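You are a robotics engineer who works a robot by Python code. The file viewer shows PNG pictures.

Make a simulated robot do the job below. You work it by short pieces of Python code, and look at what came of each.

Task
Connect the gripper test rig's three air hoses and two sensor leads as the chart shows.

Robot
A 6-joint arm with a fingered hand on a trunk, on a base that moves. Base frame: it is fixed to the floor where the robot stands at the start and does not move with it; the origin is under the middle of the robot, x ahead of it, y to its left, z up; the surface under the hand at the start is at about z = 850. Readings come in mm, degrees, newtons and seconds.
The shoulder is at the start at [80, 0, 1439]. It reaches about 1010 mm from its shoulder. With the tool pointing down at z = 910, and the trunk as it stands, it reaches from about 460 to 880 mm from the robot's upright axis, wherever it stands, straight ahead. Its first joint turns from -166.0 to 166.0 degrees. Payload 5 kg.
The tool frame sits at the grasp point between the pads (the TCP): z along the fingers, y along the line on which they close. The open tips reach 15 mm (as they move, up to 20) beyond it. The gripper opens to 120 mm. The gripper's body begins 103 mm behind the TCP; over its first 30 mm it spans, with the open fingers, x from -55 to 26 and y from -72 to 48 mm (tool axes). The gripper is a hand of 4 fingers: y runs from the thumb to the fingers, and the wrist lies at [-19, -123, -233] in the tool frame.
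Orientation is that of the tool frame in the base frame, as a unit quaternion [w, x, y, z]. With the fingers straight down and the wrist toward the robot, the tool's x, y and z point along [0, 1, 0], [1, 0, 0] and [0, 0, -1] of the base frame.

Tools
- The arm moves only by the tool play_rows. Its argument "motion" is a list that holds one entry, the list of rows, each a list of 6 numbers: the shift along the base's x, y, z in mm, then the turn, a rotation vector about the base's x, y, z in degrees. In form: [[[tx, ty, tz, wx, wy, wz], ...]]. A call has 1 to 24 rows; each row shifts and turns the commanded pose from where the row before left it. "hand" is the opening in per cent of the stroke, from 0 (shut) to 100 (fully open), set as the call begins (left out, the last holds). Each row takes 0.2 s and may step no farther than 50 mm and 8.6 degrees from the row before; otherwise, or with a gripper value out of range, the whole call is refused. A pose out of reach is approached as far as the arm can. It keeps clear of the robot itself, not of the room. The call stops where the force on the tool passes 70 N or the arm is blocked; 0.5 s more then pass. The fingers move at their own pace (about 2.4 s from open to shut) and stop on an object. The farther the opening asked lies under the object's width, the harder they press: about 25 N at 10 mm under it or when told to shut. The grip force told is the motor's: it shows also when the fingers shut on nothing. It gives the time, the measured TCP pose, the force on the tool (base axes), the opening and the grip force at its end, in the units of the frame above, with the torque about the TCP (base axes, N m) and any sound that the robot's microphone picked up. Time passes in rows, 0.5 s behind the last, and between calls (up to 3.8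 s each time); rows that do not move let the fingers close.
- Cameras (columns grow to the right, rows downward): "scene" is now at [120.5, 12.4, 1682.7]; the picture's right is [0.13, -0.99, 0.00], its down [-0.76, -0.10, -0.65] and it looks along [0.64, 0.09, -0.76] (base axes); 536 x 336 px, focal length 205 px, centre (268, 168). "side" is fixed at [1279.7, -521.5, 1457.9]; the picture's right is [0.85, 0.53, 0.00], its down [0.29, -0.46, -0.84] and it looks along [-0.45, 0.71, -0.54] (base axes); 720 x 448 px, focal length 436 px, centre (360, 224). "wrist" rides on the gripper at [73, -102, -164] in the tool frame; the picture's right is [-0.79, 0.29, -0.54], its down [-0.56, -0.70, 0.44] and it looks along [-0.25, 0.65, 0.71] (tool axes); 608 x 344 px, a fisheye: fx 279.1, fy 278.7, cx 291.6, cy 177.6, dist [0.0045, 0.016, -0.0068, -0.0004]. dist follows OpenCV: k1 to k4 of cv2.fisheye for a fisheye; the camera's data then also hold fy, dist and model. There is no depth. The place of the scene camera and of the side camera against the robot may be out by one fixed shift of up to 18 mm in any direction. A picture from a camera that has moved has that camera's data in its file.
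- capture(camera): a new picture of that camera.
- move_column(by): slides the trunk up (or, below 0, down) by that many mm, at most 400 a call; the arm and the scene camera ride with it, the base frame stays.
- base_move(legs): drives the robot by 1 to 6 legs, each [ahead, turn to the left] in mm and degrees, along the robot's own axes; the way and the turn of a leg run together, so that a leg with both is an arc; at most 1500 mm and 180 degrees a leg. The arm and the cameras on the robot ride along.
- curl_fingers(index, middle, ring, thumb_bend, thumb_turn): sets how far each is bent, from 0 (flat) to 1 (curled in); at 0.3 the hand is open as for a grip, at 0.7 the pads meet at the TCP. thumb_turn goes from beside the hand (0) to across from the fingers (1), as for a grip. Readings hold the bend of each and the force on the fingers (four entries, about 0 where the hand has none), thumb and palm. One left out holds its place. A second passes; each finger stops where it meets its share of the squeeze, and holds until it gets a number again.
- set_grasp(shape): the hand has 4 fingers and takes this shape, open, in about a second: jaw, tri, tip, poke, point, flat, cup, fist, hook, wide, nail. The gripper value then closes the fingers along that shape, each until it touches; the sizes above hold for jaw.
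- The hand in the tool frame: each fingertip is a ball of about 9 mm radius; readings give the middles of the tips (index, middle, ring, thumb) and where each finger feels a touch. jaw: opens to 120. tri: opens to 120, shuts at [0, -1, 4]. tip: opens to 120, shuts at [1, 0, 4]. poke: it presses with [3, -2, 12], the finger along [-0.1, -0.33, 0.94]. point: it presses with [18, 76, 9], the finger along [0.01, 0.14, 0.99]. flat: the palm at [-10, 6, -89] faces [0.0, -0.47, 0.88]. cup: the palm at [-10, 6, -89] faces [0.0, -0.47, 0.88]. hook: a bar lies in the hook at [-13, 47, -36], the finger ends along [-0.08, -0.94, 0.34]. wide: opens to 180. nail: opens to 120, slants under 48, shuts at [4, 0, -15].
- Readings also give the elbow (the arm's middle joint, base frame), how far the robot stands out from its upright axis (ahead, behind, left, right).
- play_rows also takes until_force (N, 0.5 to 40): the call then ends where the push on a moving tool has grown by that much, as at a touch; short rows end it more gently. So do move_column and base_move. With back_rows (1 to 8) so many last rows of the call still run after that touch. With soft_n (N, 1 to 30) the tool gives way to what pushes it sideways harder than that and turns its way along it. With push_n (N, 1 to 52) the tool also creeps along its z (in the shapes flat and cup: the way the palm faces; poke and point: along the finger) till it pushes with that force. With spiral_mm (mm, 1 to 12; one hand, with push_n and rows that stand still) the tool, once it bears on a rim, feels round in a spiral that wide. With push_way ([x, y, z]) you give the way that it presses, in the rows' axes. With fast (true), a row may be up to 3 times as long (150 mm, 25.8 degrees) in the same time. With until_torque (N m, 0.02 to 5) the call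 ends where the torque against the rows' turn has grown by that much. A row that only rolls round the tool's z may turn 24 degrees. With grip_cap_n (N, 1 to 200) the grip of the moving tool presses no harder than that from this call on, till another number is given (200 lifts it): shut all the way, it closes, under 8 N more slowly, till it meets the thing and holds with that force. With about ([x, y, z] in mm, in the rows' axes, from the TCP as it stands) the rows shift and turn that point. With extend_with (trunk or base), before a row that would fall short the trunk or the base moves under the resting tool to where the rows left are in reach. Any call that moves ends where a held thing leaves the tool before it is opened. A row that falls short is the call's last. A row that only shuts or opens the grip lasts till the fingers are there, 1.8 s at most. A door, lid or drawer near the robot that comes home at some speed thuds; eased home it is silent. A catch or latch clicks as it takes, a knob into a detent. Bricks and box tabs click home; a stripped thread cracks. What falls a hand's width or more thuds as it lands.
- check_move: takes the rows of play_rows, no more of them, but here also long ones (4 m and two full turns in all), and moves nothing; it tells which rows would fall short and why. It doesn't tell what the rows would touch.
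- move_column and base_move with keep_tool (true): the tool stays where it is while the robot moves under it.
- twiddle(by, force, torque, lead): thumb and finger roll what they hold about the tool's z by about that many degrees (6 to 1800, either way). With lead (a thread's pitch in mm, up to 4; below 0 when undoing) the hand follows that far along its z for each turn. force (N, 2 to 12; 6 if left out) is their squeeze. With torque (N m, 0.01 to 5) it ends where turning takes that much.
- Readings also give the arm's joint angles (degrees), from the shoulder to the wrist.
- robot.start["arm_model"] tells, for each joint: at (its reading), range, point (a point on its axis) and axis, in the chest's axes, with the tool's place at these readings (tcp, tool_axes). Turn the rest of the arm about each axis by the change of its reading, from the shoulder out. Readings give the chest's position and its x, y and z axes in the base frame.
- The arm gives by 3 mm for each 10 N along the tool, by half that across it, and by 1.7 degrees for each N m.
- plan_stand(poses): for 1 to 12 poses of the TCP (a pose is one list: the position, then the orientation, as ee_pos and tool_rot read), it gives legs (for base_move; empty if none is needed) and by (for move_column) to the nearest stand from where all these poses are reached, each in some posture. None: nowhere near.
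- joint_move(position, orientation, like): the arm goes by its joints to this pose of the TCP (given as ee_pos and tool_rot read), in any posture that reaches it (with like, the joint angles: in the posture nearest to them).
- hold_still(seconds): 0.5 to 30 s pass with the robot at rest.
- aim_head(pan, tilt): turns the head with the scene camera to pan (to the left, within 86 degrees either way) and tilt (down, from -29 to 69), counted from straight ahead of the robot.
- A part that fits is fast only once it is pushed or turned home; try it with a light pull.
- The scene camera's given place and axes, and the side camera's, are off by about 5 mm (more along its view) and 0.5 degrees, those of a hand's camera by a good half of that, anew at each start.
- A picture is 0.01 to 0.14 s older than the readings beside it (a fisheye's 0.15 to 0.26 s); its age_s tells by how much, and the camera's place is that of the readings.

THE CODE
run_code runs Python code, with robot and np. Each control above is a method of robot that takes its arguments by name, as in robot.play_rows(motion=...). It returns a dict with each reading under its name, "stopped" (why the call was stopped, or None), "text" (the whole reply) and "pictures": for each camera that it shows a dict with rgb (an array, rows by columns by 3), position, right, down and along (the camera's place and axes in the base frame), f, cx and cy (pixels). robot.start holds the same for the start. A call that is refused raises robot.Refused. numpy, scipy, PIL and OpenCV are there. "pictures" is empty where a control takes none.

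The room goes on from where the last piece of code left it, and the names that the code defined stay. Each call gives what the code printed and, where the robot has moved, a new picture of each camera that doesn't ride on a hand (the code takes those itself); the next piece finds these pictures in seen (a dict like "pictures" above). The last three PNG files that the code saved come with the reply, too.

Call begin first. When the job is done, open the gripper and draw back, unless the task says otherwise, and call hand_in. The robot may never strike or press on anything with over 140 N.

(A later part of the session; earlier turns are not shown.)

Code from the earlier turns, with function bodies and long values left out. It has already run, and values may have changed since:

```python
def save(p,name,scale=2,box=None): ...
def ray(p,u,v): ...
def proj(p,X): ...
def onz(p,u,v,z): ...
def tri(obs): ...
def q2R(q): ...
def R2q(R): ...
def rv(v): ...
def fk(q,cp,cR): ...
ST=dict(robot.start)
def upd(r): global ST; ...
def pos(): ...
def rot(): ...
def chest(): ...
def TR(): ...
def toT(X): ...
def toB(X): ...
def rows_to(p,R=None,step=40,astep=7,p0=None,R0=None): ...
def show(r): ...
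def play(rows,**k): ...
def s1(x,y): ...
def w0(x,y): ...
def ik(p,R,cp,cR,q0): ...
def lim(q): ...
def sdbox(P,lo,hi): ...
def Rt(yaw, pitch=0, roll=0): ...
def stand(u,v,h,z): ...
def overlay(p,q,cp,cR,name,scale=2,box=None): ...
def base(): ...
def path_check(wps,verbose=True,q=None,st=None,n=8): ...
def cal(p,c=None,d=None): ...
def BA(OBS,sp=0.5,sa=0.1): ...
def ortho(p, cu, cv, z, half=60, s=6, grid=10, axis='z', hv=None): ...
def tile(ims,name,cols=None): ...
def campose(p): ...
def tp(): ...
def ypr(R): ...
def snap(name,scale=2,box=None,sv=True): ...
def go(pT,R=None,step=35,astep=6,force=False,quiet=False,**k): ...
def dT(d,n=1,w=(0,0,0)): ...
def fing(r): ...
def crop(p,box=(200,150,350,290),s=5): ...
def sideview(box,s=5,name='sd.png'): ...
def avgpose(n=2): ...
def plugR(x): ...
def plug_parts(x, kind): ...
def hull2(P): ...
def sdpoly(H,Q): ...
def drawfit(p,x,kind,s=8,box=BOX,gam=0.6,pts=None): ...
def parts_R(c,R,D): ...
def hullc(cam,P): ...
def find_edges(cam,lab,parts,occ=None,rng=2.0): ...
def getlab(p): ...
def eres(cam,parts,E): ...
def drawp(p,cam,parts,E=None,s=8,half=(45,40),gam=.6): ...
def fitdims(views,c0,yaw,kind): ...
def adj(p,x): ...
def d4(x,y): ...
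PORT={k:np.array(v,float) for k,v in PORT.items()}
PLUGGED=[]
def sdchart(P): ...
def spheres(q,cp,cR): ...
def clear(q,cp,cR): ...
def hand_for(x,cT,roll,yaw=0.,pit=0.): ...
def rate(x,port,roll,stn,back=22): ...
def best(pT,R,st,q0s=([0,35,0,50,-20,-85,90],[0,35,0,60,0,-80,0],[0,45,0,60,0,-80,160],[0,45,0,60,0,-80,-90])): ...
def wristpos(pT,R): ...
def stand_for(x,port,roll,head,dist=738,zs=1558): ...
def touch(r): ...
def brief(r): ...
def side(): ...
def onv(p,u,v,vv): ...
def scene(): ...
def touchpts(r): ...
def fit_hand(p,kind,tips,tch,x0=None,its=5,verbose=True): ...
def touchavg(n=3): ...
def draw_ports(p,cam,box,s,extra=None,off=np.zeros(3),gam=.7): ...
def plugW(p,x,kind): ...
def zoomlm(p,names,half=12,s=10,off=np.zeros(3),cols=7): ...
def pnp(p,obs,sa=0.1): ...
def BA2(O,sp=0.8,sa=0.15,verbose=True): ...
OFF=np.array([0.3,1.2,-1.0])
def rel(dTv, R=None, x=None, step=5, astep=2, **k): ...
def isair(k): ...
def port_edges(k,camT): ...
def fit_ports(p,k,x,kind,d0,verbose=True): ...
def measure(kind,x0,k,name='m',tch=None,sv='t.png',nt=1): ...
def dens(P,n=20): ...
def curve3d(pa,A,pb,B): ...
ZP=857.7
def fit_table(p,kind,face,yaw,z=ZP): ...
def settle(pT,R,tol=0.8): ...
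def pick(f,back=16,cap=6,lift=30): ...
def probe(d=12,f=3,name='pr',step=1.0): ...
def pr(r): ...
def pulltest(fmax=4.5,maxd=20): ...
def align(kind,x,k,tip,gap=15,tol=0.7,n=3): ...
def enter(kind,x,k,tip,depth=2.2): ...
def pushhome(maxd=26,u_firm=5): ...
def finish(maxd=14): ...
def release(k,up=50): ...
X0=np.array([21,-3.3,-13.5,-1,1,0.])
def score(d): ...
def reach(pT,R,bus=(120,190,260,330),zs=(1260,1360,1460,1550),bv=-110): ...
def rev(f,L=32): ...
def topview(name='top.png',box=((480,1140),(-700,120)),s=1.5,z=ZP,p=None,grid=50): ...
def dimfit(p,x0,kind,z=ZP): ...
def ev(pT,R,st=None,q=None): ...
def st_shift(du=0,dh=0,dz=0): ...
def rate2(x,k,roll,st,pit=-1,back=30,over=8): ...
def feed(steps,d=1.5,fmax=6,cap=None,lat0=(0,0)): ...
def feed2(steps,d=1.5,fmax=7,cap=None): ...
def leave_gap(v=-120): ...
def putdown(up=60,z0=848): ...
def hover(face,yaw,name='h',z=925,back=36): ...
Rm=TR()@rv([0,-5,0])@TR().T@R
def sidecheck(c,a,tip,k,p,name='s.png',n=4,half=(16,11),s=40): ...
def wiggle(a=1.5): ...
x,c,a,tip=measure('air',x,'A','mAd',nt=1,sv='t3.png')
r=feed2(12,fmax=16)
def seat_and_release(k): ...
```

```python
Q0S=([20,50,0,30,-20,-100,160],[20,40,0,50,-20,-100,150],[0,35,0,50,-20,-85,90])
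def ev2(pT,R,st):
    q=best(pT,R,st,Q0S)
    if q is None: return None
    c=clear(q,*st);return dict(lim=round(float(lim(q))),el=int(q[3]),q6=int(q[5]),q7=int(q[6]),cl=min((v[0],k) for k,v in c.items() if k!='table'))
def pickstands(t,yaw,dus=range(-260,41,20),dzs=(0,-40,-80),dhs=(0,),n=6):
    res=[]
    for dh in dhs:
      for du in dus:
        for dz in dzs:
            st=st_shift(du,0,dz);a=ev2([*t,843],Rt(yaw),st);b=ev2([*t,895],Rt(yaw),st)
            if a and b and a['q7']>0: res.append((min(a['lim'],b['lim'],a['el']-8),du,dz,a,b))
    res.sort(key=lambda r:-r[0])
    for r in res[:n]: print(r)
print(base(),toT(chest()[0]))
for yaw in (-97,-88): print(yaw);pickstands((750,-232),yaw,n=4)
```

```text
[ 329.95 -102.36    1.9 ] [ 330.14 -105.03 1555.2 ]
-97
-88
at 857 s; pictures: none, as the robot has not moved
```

```python
def raw(pT,R,st,q0=[20,50,0,30,-20,-100,160]):
    q,e=ik(toB(pT),R,*st,q0);return q.round().astype(int).tolist(),round(e,1)
for du in (-260,-220,-180,-140,-100):
    for dz in (0,-60):
        print(du,dz,raw([750,-232,843],Rt(-95),st_shift(du,0,dz)),raw([750,-232,895],Rt(-95),st_shift(du,0,dz)))
```

```text
-260 0 ([11, 56, 0, 2, -2, -93, 177], np.float64(117.8)) ([11, 59, 0, 2, -2, -97, 177], np.float64(92.7))
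-260 -60 ([11, 59, 0, 2, -2, -97, 177], np.float64(89.0)) ([11, 62, 0, 2, -2, -101, 177], np.float64(66.0))
-220 0 ([12, 54, 0, 2, -2, -92, 176], np.float64(87.9)) ([12, 57, 0, 2, -2, -96, 176], np.float64(61.2))
-220 -60 ([12, 58, 0, 2, -2, -96, 176], np.float64(57.2)) ([12, 61, 0, 2, -3, -100, 176], np.float64(32.8))
-180 0 ([12, 53, 0, 2, -3, -91, 176], np.float64(58.0)) ([12, 56, 0, 2, -3, -94, 176], np.float64(29.7))
-180 -60 ([12, 56, 0, 2, -3, -95, 176], np.float64(25.6)) ([12, 53, 0, 17, -3, -107, 175], np.float64(0.0))
-140 0 ([13, 51, 0, 2, -3, -90, 175], np.float64(28.3)) ([13, 46, 0, 20, -4, -103, 174], np.float64(0.0))
-140 -60 ([13, 43, 0, 27, -4, -107, 174], np.float64(0.0)) ([13, 38, 0, 47, -4, -122, 173], np.float64(0.0))
-100 0 ([14, 42, 0, 19, -4, -97, 174], np.float64(0.0)) ([14, 32, 0, 46, -5, -116, 173], np.float64(0.0))
-100 -60 ([14, 32, 0, 49, -5, -117, 172], np.float64(0.0)) ([14, 30, 0, 61, -5, -128, 171], np.float64(0.0))
at 857 s; pictures: none, as the robot has not moved
```

```python
def stn(u,h,z=1555.5,v=-104): return stand(u,v,h,z)
for h in (0,30,60):
    for u in (230,245,260,275,290):
        print(h,u,ev2([750,-232,843],Rt(-92),stn(u,h)),ev2([750,-232,875],Rt(-92),stn(u,h)))
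for k,rolls in (('SHUT',(8,15,22)),('OPEN',(0,4)),('S1',(15,22)),('S2',(15,))):
    for h in (0,-40):
        res=[]
        for ro in rolls:
            for u in range(100,300,10):
                d=rate2(X0,k,ro,stn(u,h))
                if d and d['el'][2]>=18: res.append((min(d['chart'],40),d['lim'],ro,u,d))
        res.sort(key=lambda a:(-a[0],-a[1]));print(k,h,res[0][2:] if res else None)
```

```text
0 230 {'lim': 0, 'el': 21, 'q6': -98, 'q7': 171, 'cl': (48, 'rig')} {'lim': 2, 'el': 40, 'q6': -110, 'q7': 170, 'cl': (58, 'rig')}
0 245 {'lim': 1, 'el': 33, 'q6': -104, 'q7': 170, 'cl': (48, 'rig')} {'lim': 2, 'el': 46, 'q6': -113, 'q7': 169, 'cl': (58, 'rig')}
0 260 {'lim': 2, 'el': 41, 'q6': -107, 'q7': 170, 'cl': (48, 'rig')} None
0 275 {'lim': 3, 'el': 47, 'q6': -110, 'q7': 169, 'cl': (48, 'rig')} None
0 290 {'lim': 3, 'el': 52, 'q6': -112, 'q7': 168, 'cl': (48, 'rig')} None
30 230 None {'lim': 4, 'el': 27, 'q6': -104, 'q7': 167, 'cl': (58, 'rig')}
30 245 None {'lim': 5, 'el': 37, 'q6': -108, 'q7': 166, 'cl': (58, 'rig')}
30 260 {'lim': 5, 'el': 30, 'q6': -102, 'q7': 167, 'cl': (48, 'rig')} {'lim': 3, 'el': 44, 'q6': -111, 'q7': 165, 'cl': (58, 'rig')}
30 275 {'lim': 6, 'el': 38, 'q6': -106, 'q7': 166, 'cl': (48, 'rig')} {'lim': 1, 'el': 50, 'q6': -114, 'q7': 164, 'cl': (58, 'rig')}
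30 290 {'lim': 6, 'el': 45, 'q6': -108, 'q7': 165, 'cl': (48, 'rig')} None
60 230 None None
60 245 None None
60 260 None {'lim': 6, 'el': 18, 'q6': -99, 'q7': 165, 'cl': (58, 'rig')}
60 275 None {'lim': 8, 'el': 33, 'q6': -106, 'q7': 164, 'cl': (58, 'rig')}
60 290 {'lim': 7, 'el': 23, 'q6': -98, 'q7': 165, 'cl': (48, 'rig')} {'lim': 5, 'el': 41, 'q6': -109, 'q7': 163, 'cl': (58, 'rig')}
SHUT 0 (22, 160, {'chart': 21, 'chart_seat': 44, 'el': (46, 30, 22), 'lim': 30, 'rig': 0})
SHUT -40 (22, 190, {'chart': 27, 'chart_seat': 48, 'el': (47, 31, 24), 'lim': 28, 'rig': 0})
OPEN 0 (4, 210, {'chart': -2, 'chart_seat': 22, 'el': (46, 31, 24), 'lim': 21, 'rig': 2})
OPEN -40 (4, 250, {'chart': 0, 'chart_seat': 25, 'el': (45, 30, 23), 'lim': 19, 'rig': 2})
S1 0 (22, 160, {'chart': 49, 'chart_seat': 64, 'el': (49, 34, 28), 'lim': 30, 'rig': 0})
S1 -40 (22, 180, {'chart': 59, 'chart_seat': 75, 'el': (47, 31, 24), 'lim': 30, 'rig': 0})
S2 0 (15, 160, {'chart': 64, 'chart_seat': 78, 'el': (47, 32, 25), 'lim': 31, 'rig': -1})
S2 -40 (15, 180, {'chart': 74, 'chart_seat': 88, 'el': (47, 31, 23), 'lim': 30, 'rig': -1})
at 857 s; pictures: none, as the robot has not moved
```

```python
XF=np.array([21.5,-4,-9,-3,0,0.])
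PLUGGED.append('SHUT')
for ro in (0,5,10,15,20):
    pT,R=hand_for(XF,PORT['OPEN'],ro);st=stand(300,-300,0,1555);q=best(pT,R,st)
    print(ro,clear(q,*st)['plugs'] if q is not None else None)
PLUGGED.pop()
for v in (-200,-260,-320):
    for ro in (5,10):
        res=[]
        for u in range(150,390,8):
            d=rate2(XF,'OPEN',ro,stand(u,v,0,1555.5))
            if d and d['el'][2]>=18: res.append((min(d['chart'],40),d['lim'],ro,u,d))
        res.sort(key=lambda a:(-a[0],-a[1]));print(v,res[0][2:] if res else None)
```

```text
0 None
5 None
10 (1, 'index')
15 (-2, 'index')
20 (-6, 'index')
-200 (5, 246, {'chart': 6, 'chart_seat': 33, 'el': (44, 28, 21), 'lim': 17, 'rig': 6})
-200 (10, 230, {'chart': 10, 'chart_seat': 36, 'el': (45, 30, 22), 'lim': 20, 'rig': 6})
-260 (5, 286, {'chart': 10, 'chart_seat': 37, 'el': (43, 29, 22), 'lim': 15, 'rig': 6})
-260 (10, 270, {'chart': 12, 'chart_seat': 36, 'el': (45, 32, 27), 'lim': 17, 'rig': 6})
-320 (5, 334, {'chart': 17, 'chart_seat': 47, 'el': (40, 26, 18), 'lim': 13, 'rig': 6})
-320 (10, 310, {'chart': 20, 'chart_seat': 48, 'el': (42, 28, 21), 'lim': 16, 'rig': 6})
at 857 s; pictures: none, as the robot has not moved
```

```python
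go([850,-400,1000],Rt(70),step=25)
upd(robot.aim_head(pan=-60,tilt=45));pa=scene();save(pa,'a.png',3)
print(toT(pa['position']))
for nm,uv in (('c',(268,168)),): print(toT(onz(pa,*uv,851)))
```

```text
stop: None | T [ 848.68 -400.13  998.1 ] F [-0.58 -0.09  0.9 ] tq [0. 0. 0.] w 24.2 0.1 q [43.2, 6.6, 0.0, 102.8, 13.0, -74.5, -20.8] t 859.7
   > joints allow a turn about the tool's z of: [120.0, -100.0]
[ 412.12 -184.88 1806.7 ]
[ 920.75 -990.87  851.  ]
at 861 s; pictures: scene, side, a.png
```

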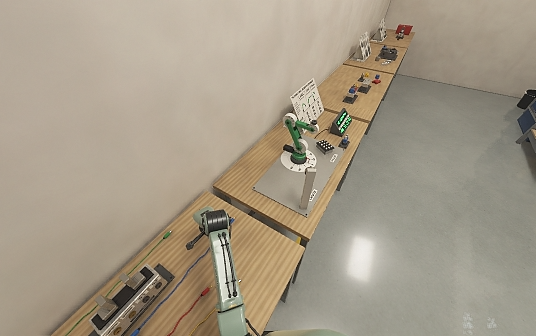

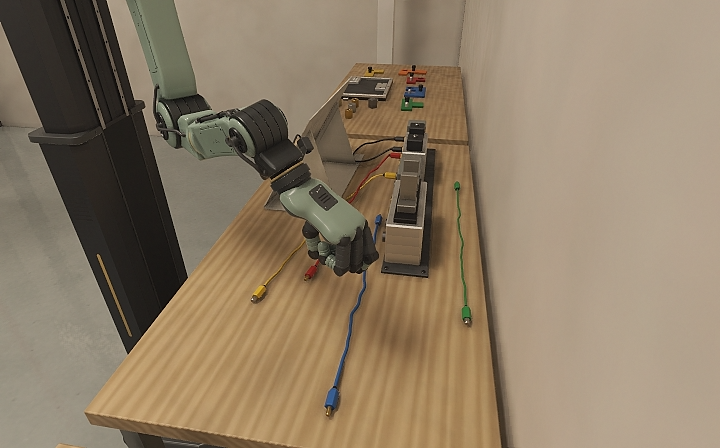

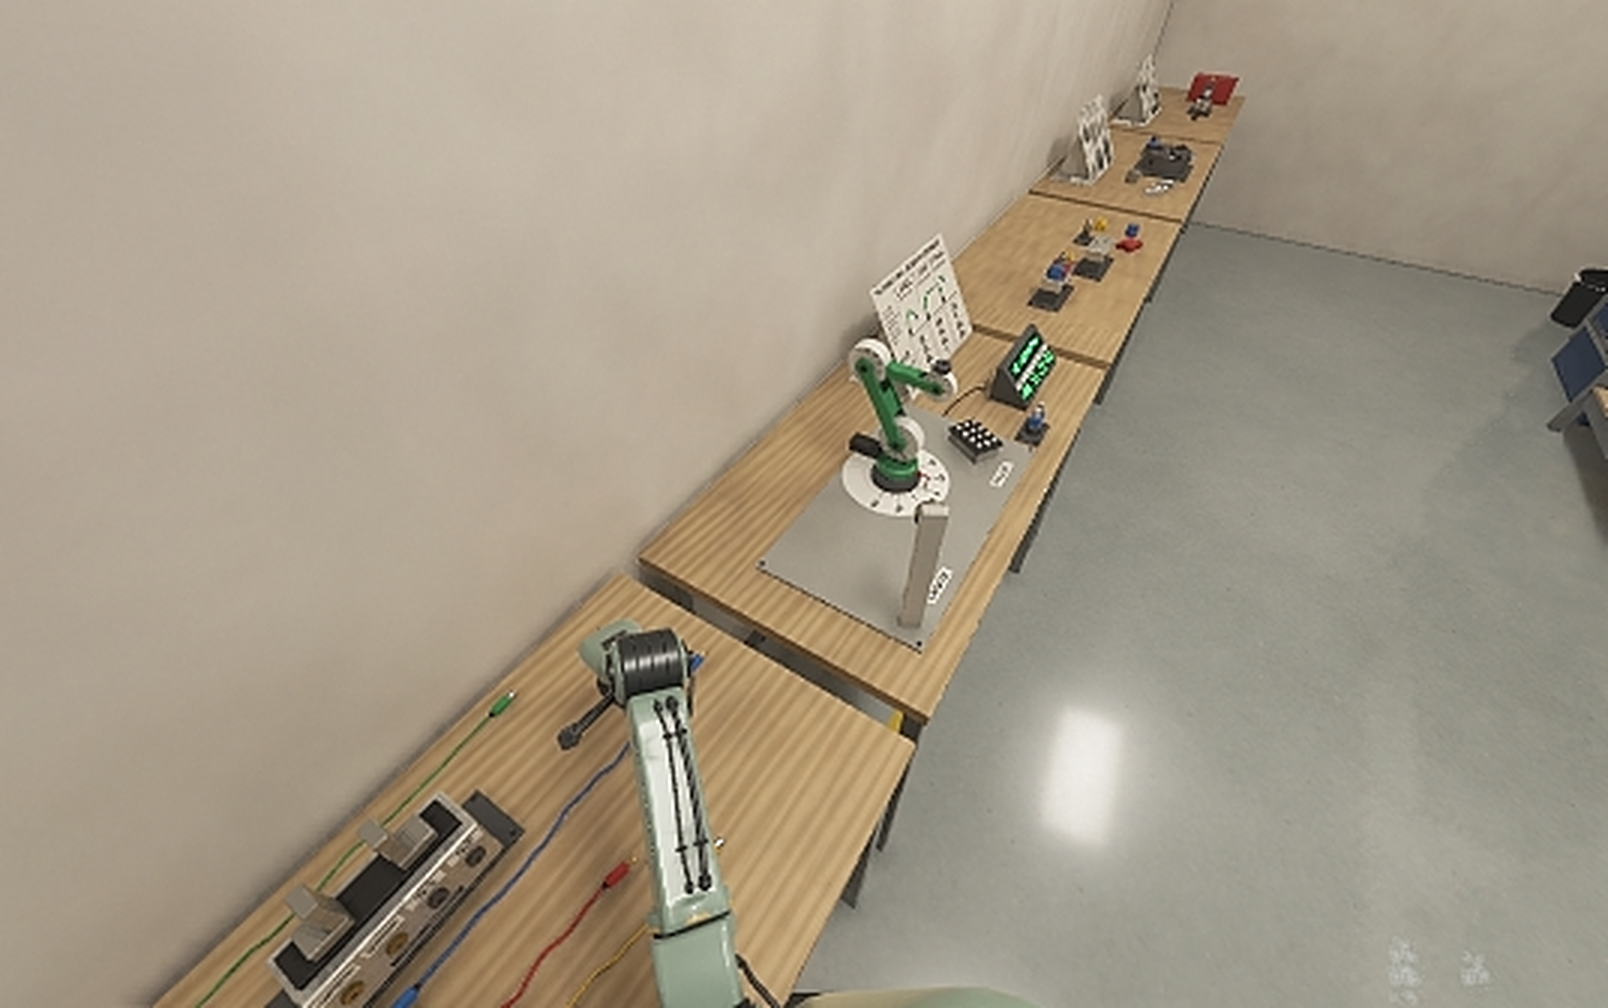

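```python
upd(robot.aim_head(pan=0,tilt=55))
r=upd(robot.move_column(by=-70));
go([866,-295,925],Rt(90),step=20,hand=24)
p=snap('b1');ortho(p,866,-260,853.5,half=60,s=6).save('o.png')
```

```text
stop: None | T [ 866.45 -293.73  923.6 ] F [0.69 0.36 0.6 ] tq [ 0.03  0.01 -0.02] w 28.5 0.0 q [34.6, 3.0, 0.0, 105.9, 19.1, -77.2, -31.3] t 866.1
   > joints allow a turn about the tool's z of: [120.0, -80.0]
b1 T [ 865.95 -294.99  923.19] ypr [89.83 -0.07  0.11]
at 867 s; pictures: scene, side, b1.png, o.png
```

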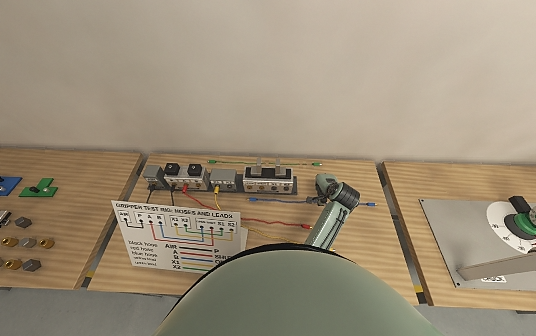

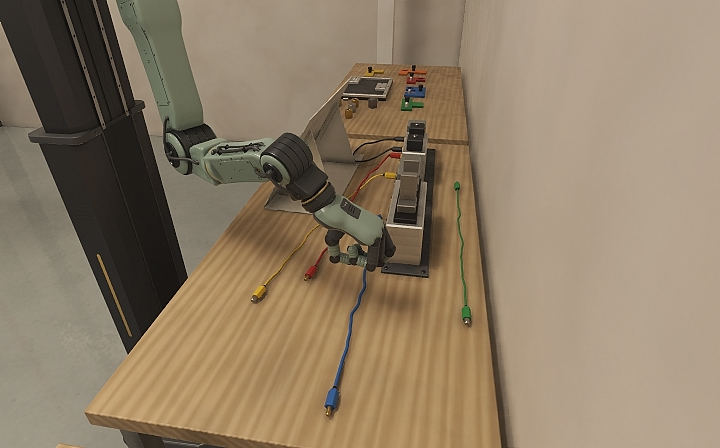

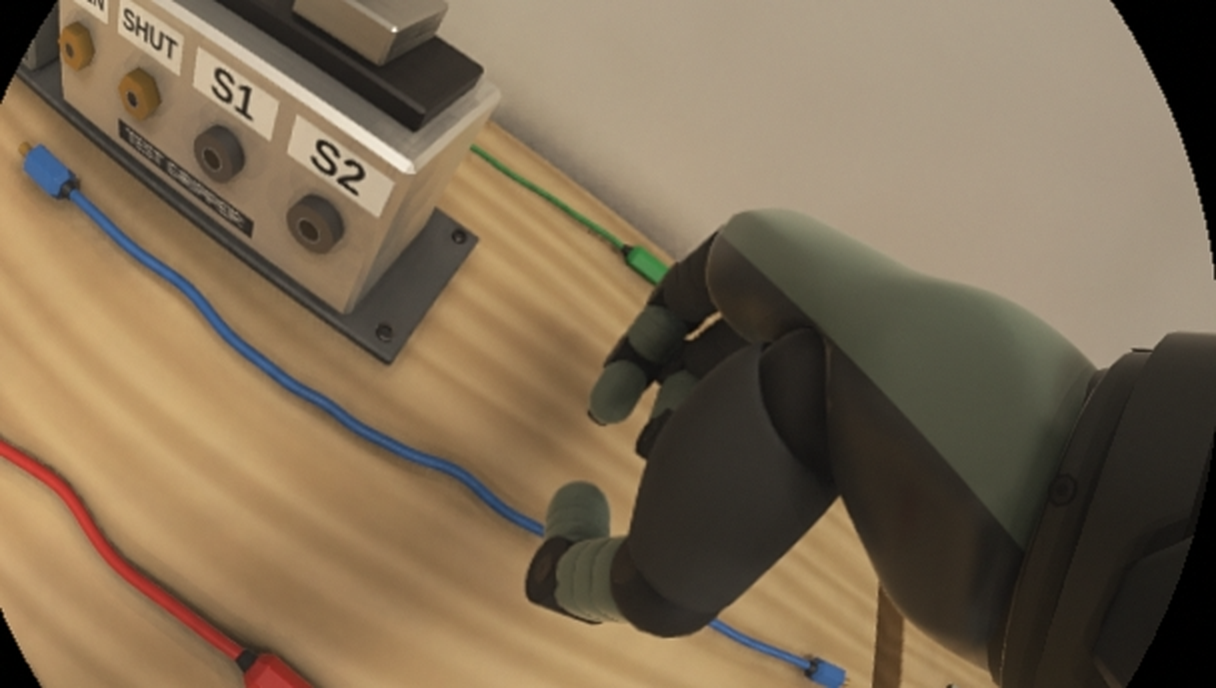

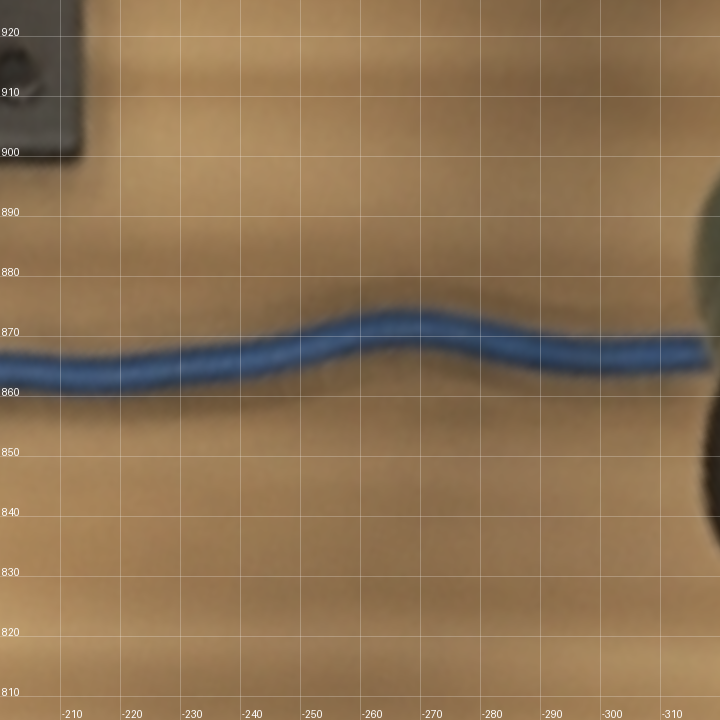

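```python
ims=pick(np.array([866.5,-255,90.]),back=0,cap=6,lift=16)
go([800,-305,862],Rt(85),step=6,astep=2,quiet=True)
go([735,-365,862],Rt(85),step=6,astep=2)
p=snap('b2');topview(s=1.2)
```

```text
stop: stopped in row 9: the force on the tool changed by as much as was asked; the commanded pose now lies on the row's line, as far along as the tool got | T [ 869.37 -259.23  844.9 ] F [-0.32  0.78  0.4 ] tq [ 0.    0.01 -0.03] w 28.9 0.0 q [30.1, -0.2, 0.0, 96.2, 18.2, -63.7, -31.1] t 871.9
   > touch: [[7.9, 19.2, -6.7], -, -, -]
   > joints allow a turn about the tool's z of: [180.0, -150.0]
   > stopped in row 9: the force on the tool changed by as much as was asked; the commanded pose now lies on the row's line, as far along as the tool got
pk0 T [ 868.21 -260.36  844.01] ypr [89.95 -0.02  0.25]
875.8 w 0.2 6.2 I [5.9, 5.7, -14.3] T [2.7, -13.0, -16.3] ['touch: [[10.1, 2.0, -5.2], -, -, -]'] 2.4 0.0 None
pk1 T [ 868.06 -260.11  844.44] ypr [89.94 -0.04  0.22]
877.4 w 0.2 6.1 I [5.9, 5.7, -14.3] T [2.7, -13.0, -16.3] [] 0.1 0.1 None
pk2 T [ 867.71 -259.54  860.14] ypr [89.87  0.02  0.21]
stop: None | T [ 734.56 -362.06  860.3 ] F [-0.55  0.23  0.5 ] tq [ 0.01  0.04 -0.01] w 0.2 6.0 q [55.7, -6.3, 0.0, 105.4, 28.1, -74.3, -50.2] t 884.5
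   > joints allow a turn about the tool's z of: [140.0, -80.0]
b2 T [ 735.52 -363.17  861.61] ypr [85.13  0.07 -0.14]
at 885 s; pictures: scene, side, b2.png, top.png
```

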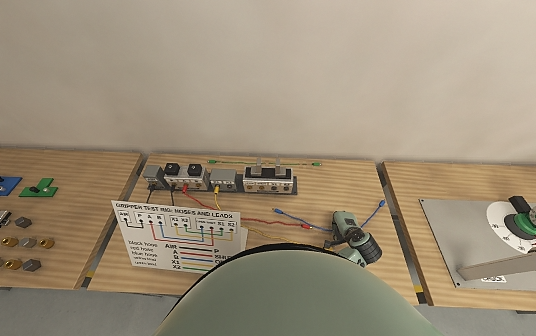

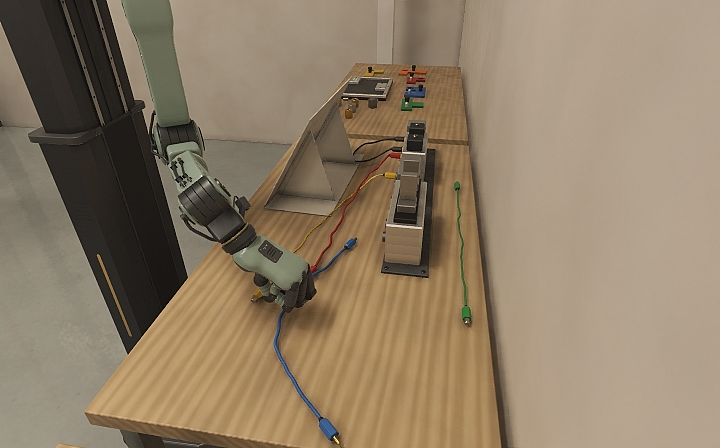

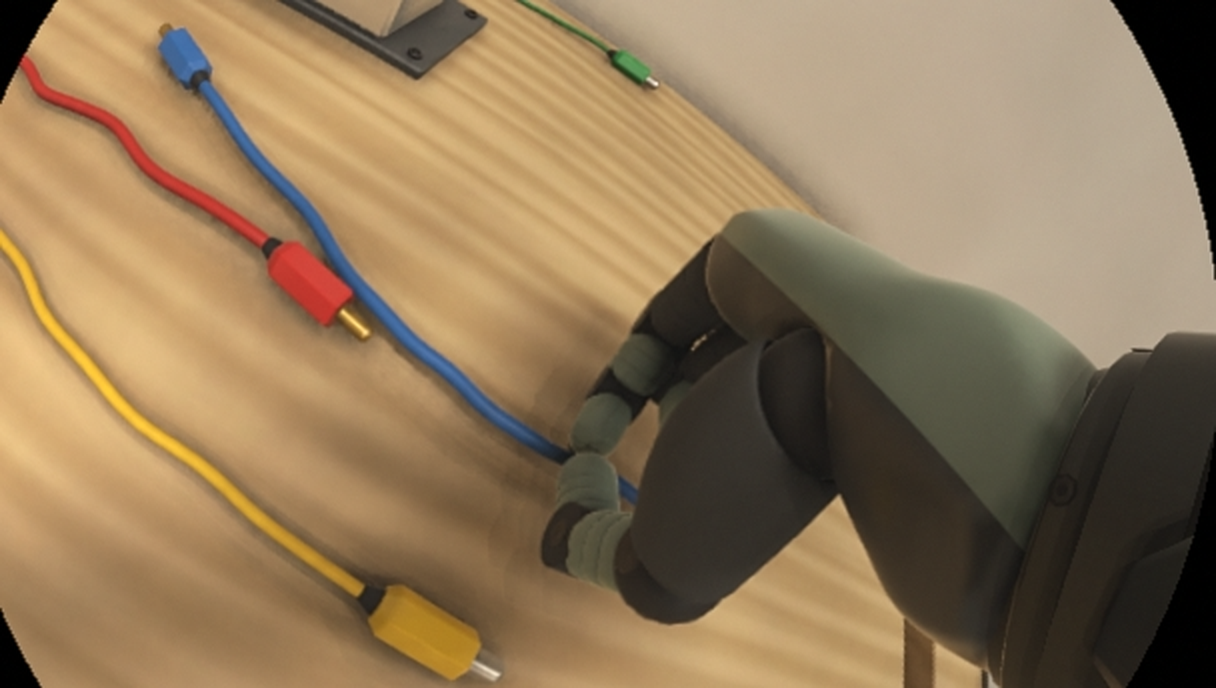

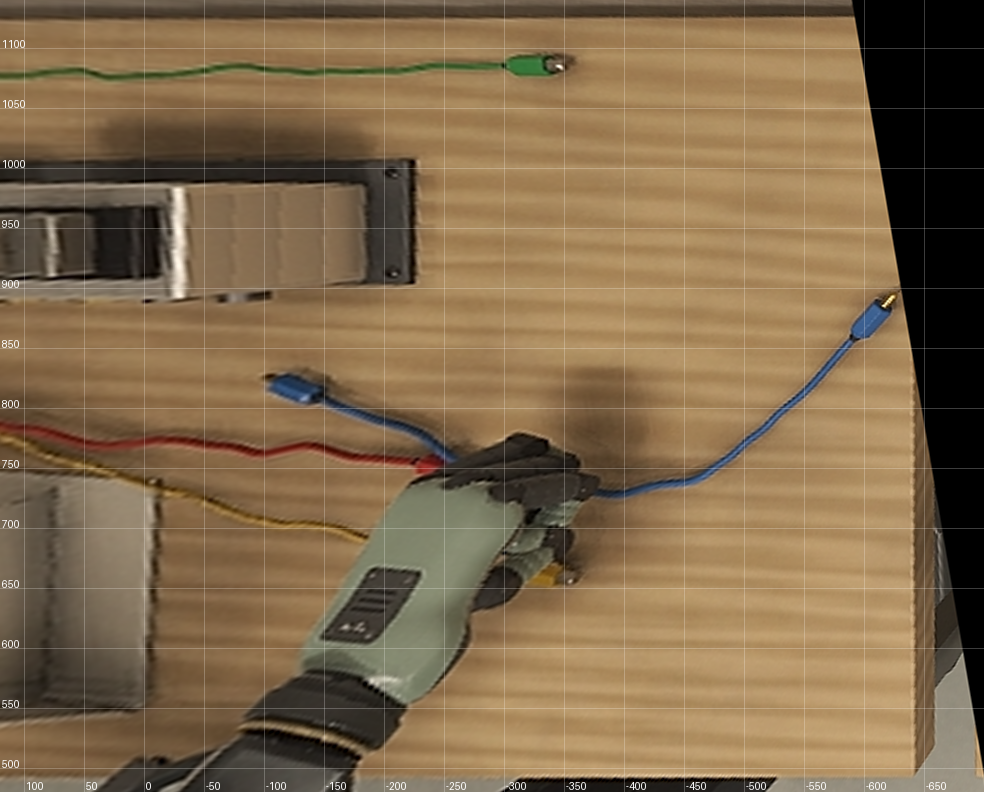

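```python
go([738,-362,855],Rt(93),step=6,astep=2,quiet=True)
putdown(75,846.5)
r=upd(robot.move_column(by=1555-toT(chest()[0])[2],keep_tool=True))
i0=topview(None,s=1.0)
p=hover((820,-110),72,'b3');tile([i0,ortho(p,815,-125,ZP,half=50,s=6)],'o.png');print(base(),toT(chest()[0]))
```

```text
u 737.0 F [-0.52 -0.22  0.9 ] w 0.2 5.7 ff [0.0, 0.0, 0.0, 0.0, 0.0, 0.1] []
stop: None | T [ 736.58 -362.14  923.  ] F [ 0.18 -0.62  0.8 ] tq [-0.01  0.   -0.02] w 28.7 0.0 q [56.6, -3.1, 0.0, 112.4, 30.4, -87.3, -52.8] t 890.7
   > joints allow a turn about the tool's z of: [130.0, -50.0]
b3 T [ 807.56 -143.32  925.38] ypr [72.3  -0.13  0.3 ]
[ 329.95 -102.36    1.9 ] [ 330.83 -104.13 1553.8 ]
at 896 s; pictures: scene, side, o.png
```

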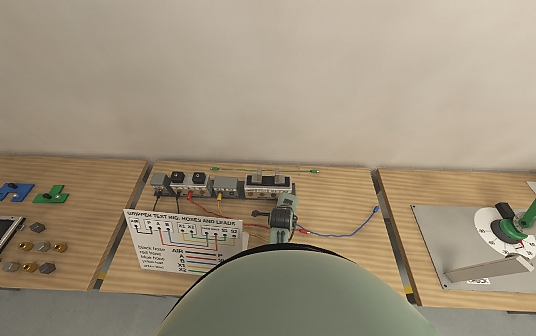

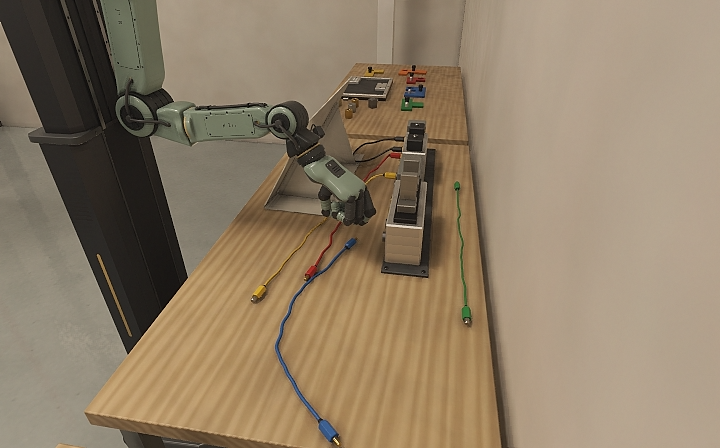

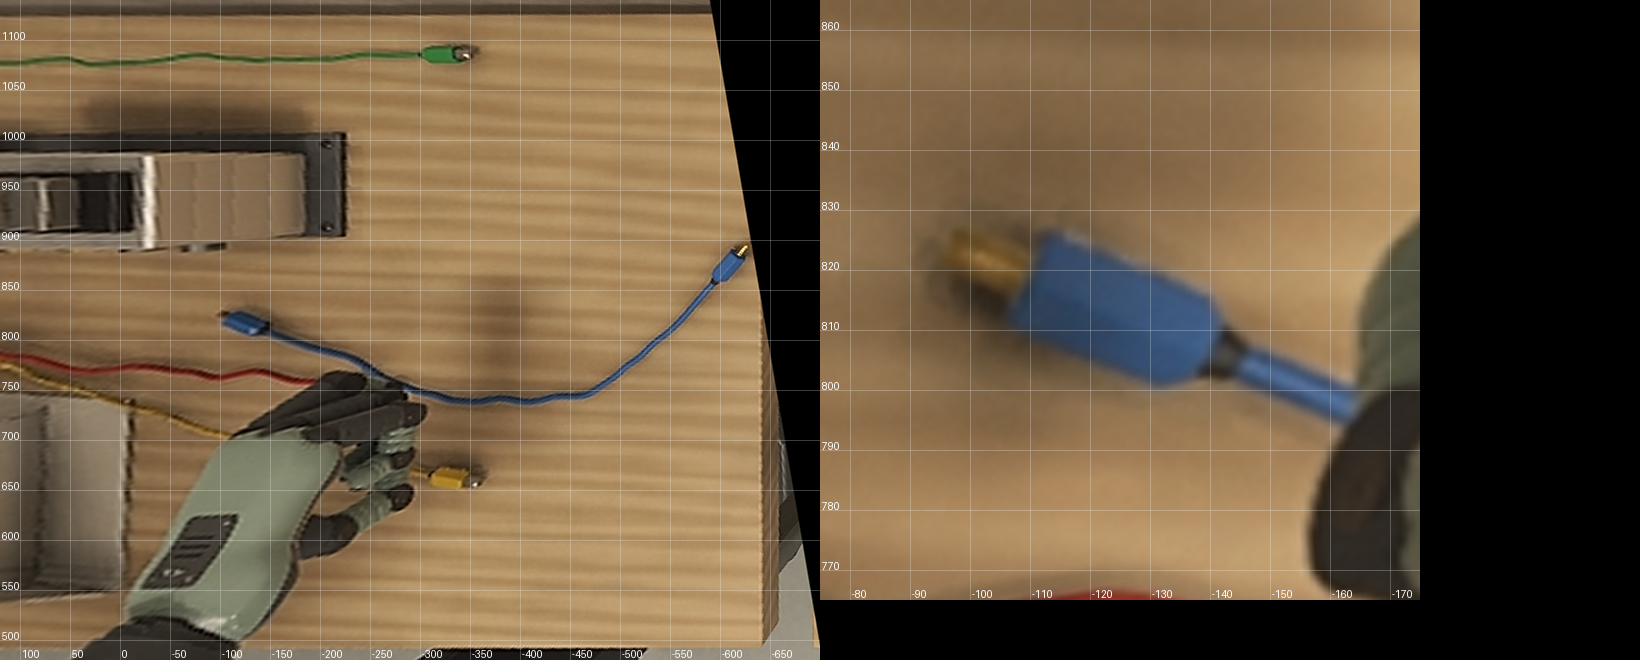

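```python
def best_du(x,k,roll,lo=-200,hi=60,elmin=24):
    res=[]
    for du in range(lo,hi,4):
        d=rate2(x,k,roll,st_shift(du))
        if d and d['el'][2]>=elmin: return du,d
du,d=best_du(X0,'B',20);print(du,d)
go([810,-170,950],None,step=20,quiet=True)
r=upd(robot.base_move(legs=[[du,0]],keep_tool=True));show(r);print(base(),toT(chest()[0]),rate2(X0,'B',20,chest()))
p=hover((818,-109),70,'b4')
f,i1=fit_table(p,'air',(818,-109),70)
ims=pick(f,back=18);tile([i1.resize((500,440))]+ims,'t.png')
```

```text
-44 {'chart': 15, 'chart_seat': 39, 'el': (45, 32, 26), 'lim': 22, 'rig': 3}
stop: None | T [ 809.83 -169.62  951.7 ] F [ 0.14  0.59 -0.5 ] tq [ 0.04 -0.01  0.01] w 28.7 0.1 q [10.8, -7.5, 0.0, 110.5, -5.8, -66.8, 9.7] t 897.9
[ 284.29 -105.96    2.2 ] [ 286.1  -106.82 1552.7 ] {'chart': 15, 'chart_seat': 39, 'el': (45, 31, 26), 'lim': 22, 'rig': 3}
b4 T [ 805.96 -142.67  925.63] ypr [70.14  0.03 -0.18]
table fit [ 817.82 -110.16   68.24] ee-cam [ 1.16  1.78 -0.13]
stop: stopped in row 10: the force on the tool changed by as much as was asked; the commanded pose now lies on the row's line, as far along as the tool got | T [ 812.14 -129.56  844.9 ] F [0.26 0.11 1.7 ] tq [ 0.02 -0.02  0.  ] w 28.3 0.1 q [2.1, -7.0, 0.0, 92.1, -16.8, -51.4, 28.5] t 904.9
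   > touch: [[7.5, 17.2, -4.4], -, -, -]
   > joints allow a turn about the tool's z of: [150.0, -190.0]
   > stopped in row 10: the force on the tool changed by as much as was asked; the commanded pose now lies on the row's line, as far along as the tool got
pk0 T [ 811.36 -130.43  845.  ] ypr [68.31  0.07  0.03]
908.5 w 13.7 6.3 I [4.8, 13.7, -15.0] T [2.9, -17.6, -17.3] ['touch: [[5.4, 8.0, -12.3], -, -, [2.4, -11.3, -14.2]]'] 5.3 5.1 None
pk1 T [ 811.42 -130.14  843.59] ypr [68.25  0.03 -0.04]
910.5 w 13.0 5.4 I [4.8, 13.7, -15.0] T [2.9, -17.6, -17.3] ['touch: [[5.1, 7.2, -14.4], -, -, [3.3, -10.8, -12.9]]'] 4.0 3.6 None
pk2 T [ 809.88 -130.54  873.07] ypr [68.2   0.05  0.1 ]
at 911 s; pictures: scene, side, t.png
```

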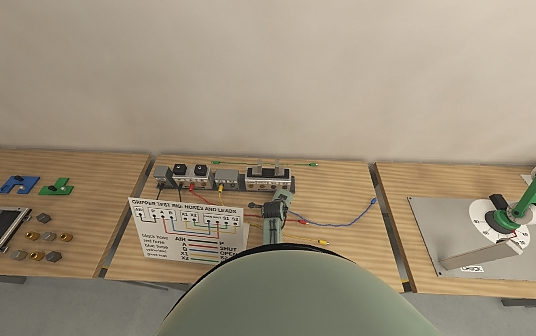

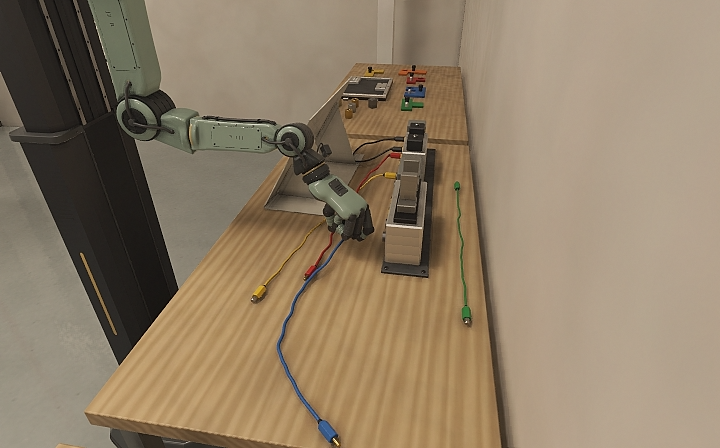

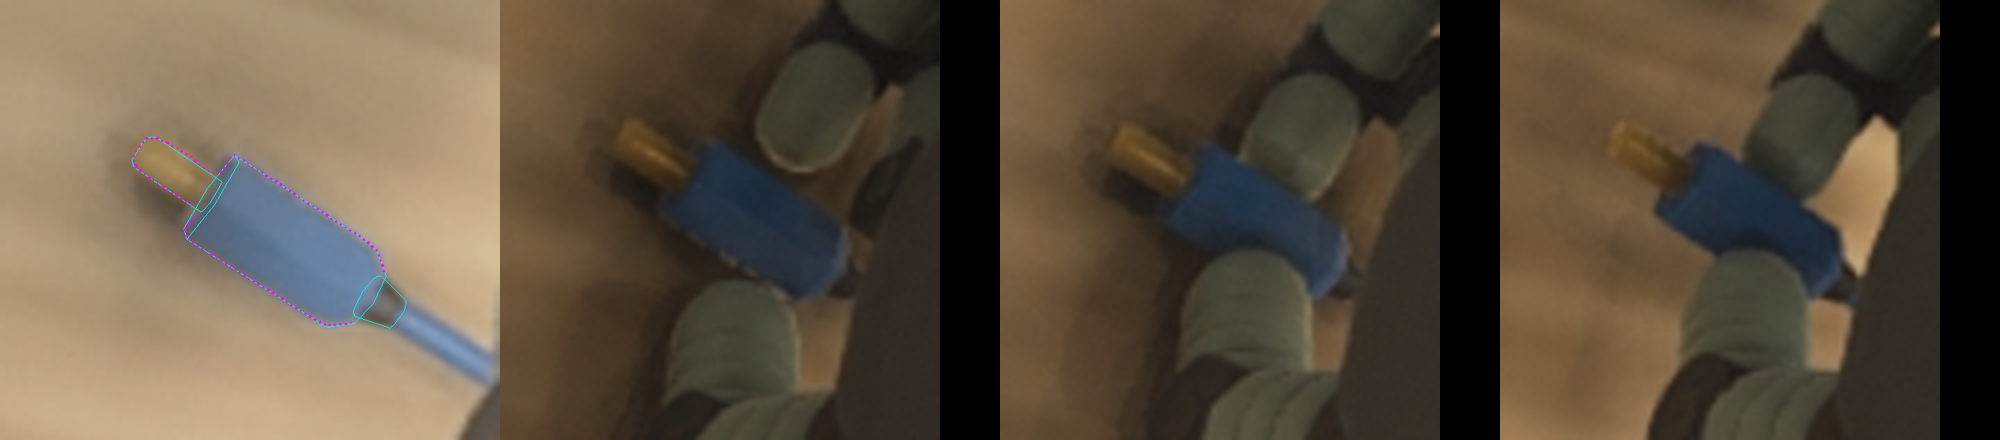

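```python
def to_left_port(k,kind,roll=20,back=31):
    pT,R=hand_for(X0+[1.5,0,0,0,0,0],PORT[k]-OFF-[back,0,0],roll,pit=-1)
    Rm=TR()@rv([0,-4,0])@TR().T@R;v=PORT[k][1]
    wps=[([828,-135,950],Rt(50,0,8)),([842,-85,975],Rt(15,-3,roll)),([847,40,970],Rm)]+([([847,min(170,v-40),966],Rm)] if v>120 else [])+[([843,v,948],R),(pT,R)]
    ok=path_check(wps);print(ok)
    if ok:
        for w in wps[:-1]: go(*w,step=11,astep=4,quiet=True);brief(ST)
        snap('above');sideview((200,60,520,340),5)
    return pT,R
pT,R=to_left_port('B','air')
```

```text
wp [ 828 -135  950] q [1, 1, 0, 105, -19, -83, 40] lim 31.9 err 0.0 {'chart': (22, 'cam'), 'wall': (239, 'index'), 'table': (46, 'index'), 'rig': (15, 'index'), 'next': (545, 'curled'), 'plugs': (216, 'cam')}
  wp [842 -85 975] q [-4, 9, 0, 100, -17, -104, 78] lim 11.3 err 0.0 {'chart': (22, 'cam'), 'wall': (214, 'cam'), 'table': (46, 'index'), 'rig': (15, 'index'), 'next': (545, 'curled'), 'plugs': (216, 'cam')}
  wp [847  40 970] q [-20, 15, 0, 91, -18, -109, 108] lim 6.1 err 0.0 {'chart': (22, 'cam'), 'wall': (201, 'cam'), 'table': (46, 'index'), 'rig': (15, 'index'), 'next': (545, 'curled'), 'plugs': (113, 'thumb')}
  wp [847 170 966] q [-33, 24, 0, 77, -17, -108, 122] lim 6.0 err 0.0 {'chart': (22, 'cam'), 'wall': (201, 'cam'), 'table': (46, 'index'), 'rig': (15, 'index'), 'next': (545, 'curled'), 'plugs': (56, 'index')}
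  wp [843. 243. 948.] q [-38, 33, 0, 59, -13, -103, 129] lim 6.0 err 0.0 {'chart': (22, 'cam'), 'wall': (191, 'cam'), 'table': (46, 'index'), 'rig': (15, 'index'), 'next': (545, 'curled'), 'plugs': (44, 'index')}
  wp [843. 243. 896.] q [-38, 35, 0, 47, -13, -93, 131] lim 6.0 err 0.0 {'chart': (14, 'fore'), 'wall': (191, 'cam'), 'table': (46, 'index'), 'rig': (15, 'index'), 'next': (545, 'curled'), 'plugs': (3, 'index')}
True
912.9 w 11.6 6.4 I [4.8, 13.7, -15.0] T [2.9, -17.6, -17.3] ['touch: [[5.1, 6.2, -13.4], -, -, [4.7, -11.8, -12.7]]'] 4.3 3.7 None
915.5 w 10.5 5.7 I [5.1, 13.0, -15.1] T [2.6, -16.7, -16.0] ['touch: [[5.7, 7.1, -13.4], -, -, [3.9, -10.0, -12.8]]'] 5.1 4.6 None
918.8 w 10.4 5.7 I [5.1, 13.0, -15.1] T [2.6, -16.7, -16.0] ['touch: [[3.3, 7.3, -9.6], -, -, [4.8, -10.4, -13.4]]'] 4.6 4.4 None
922.0 w 10.4 5.7 I [5.1, 13.0, -15.1] T [3.6, -16.9, -16.0] ['touch: [[2.0, 7.2, -9.0], -, -, [4.6, -9.8, -11.2]]'] 4.8 4.4 None
923.9 w 10.4 6.5 I [5.1, 13.0, -15.1] T [3.6, -16.9, -16.0] ['touch: [[2.1, 7.6, -8.6], -, -, [5.2, -10.2, -12.1]]'] 5.0 4.4 None
above T [841.25 240.63 948.14] ypr [-0.86  0.22 20.37]
at 925 s; pictures: scene, side, above.png, sd.png
```

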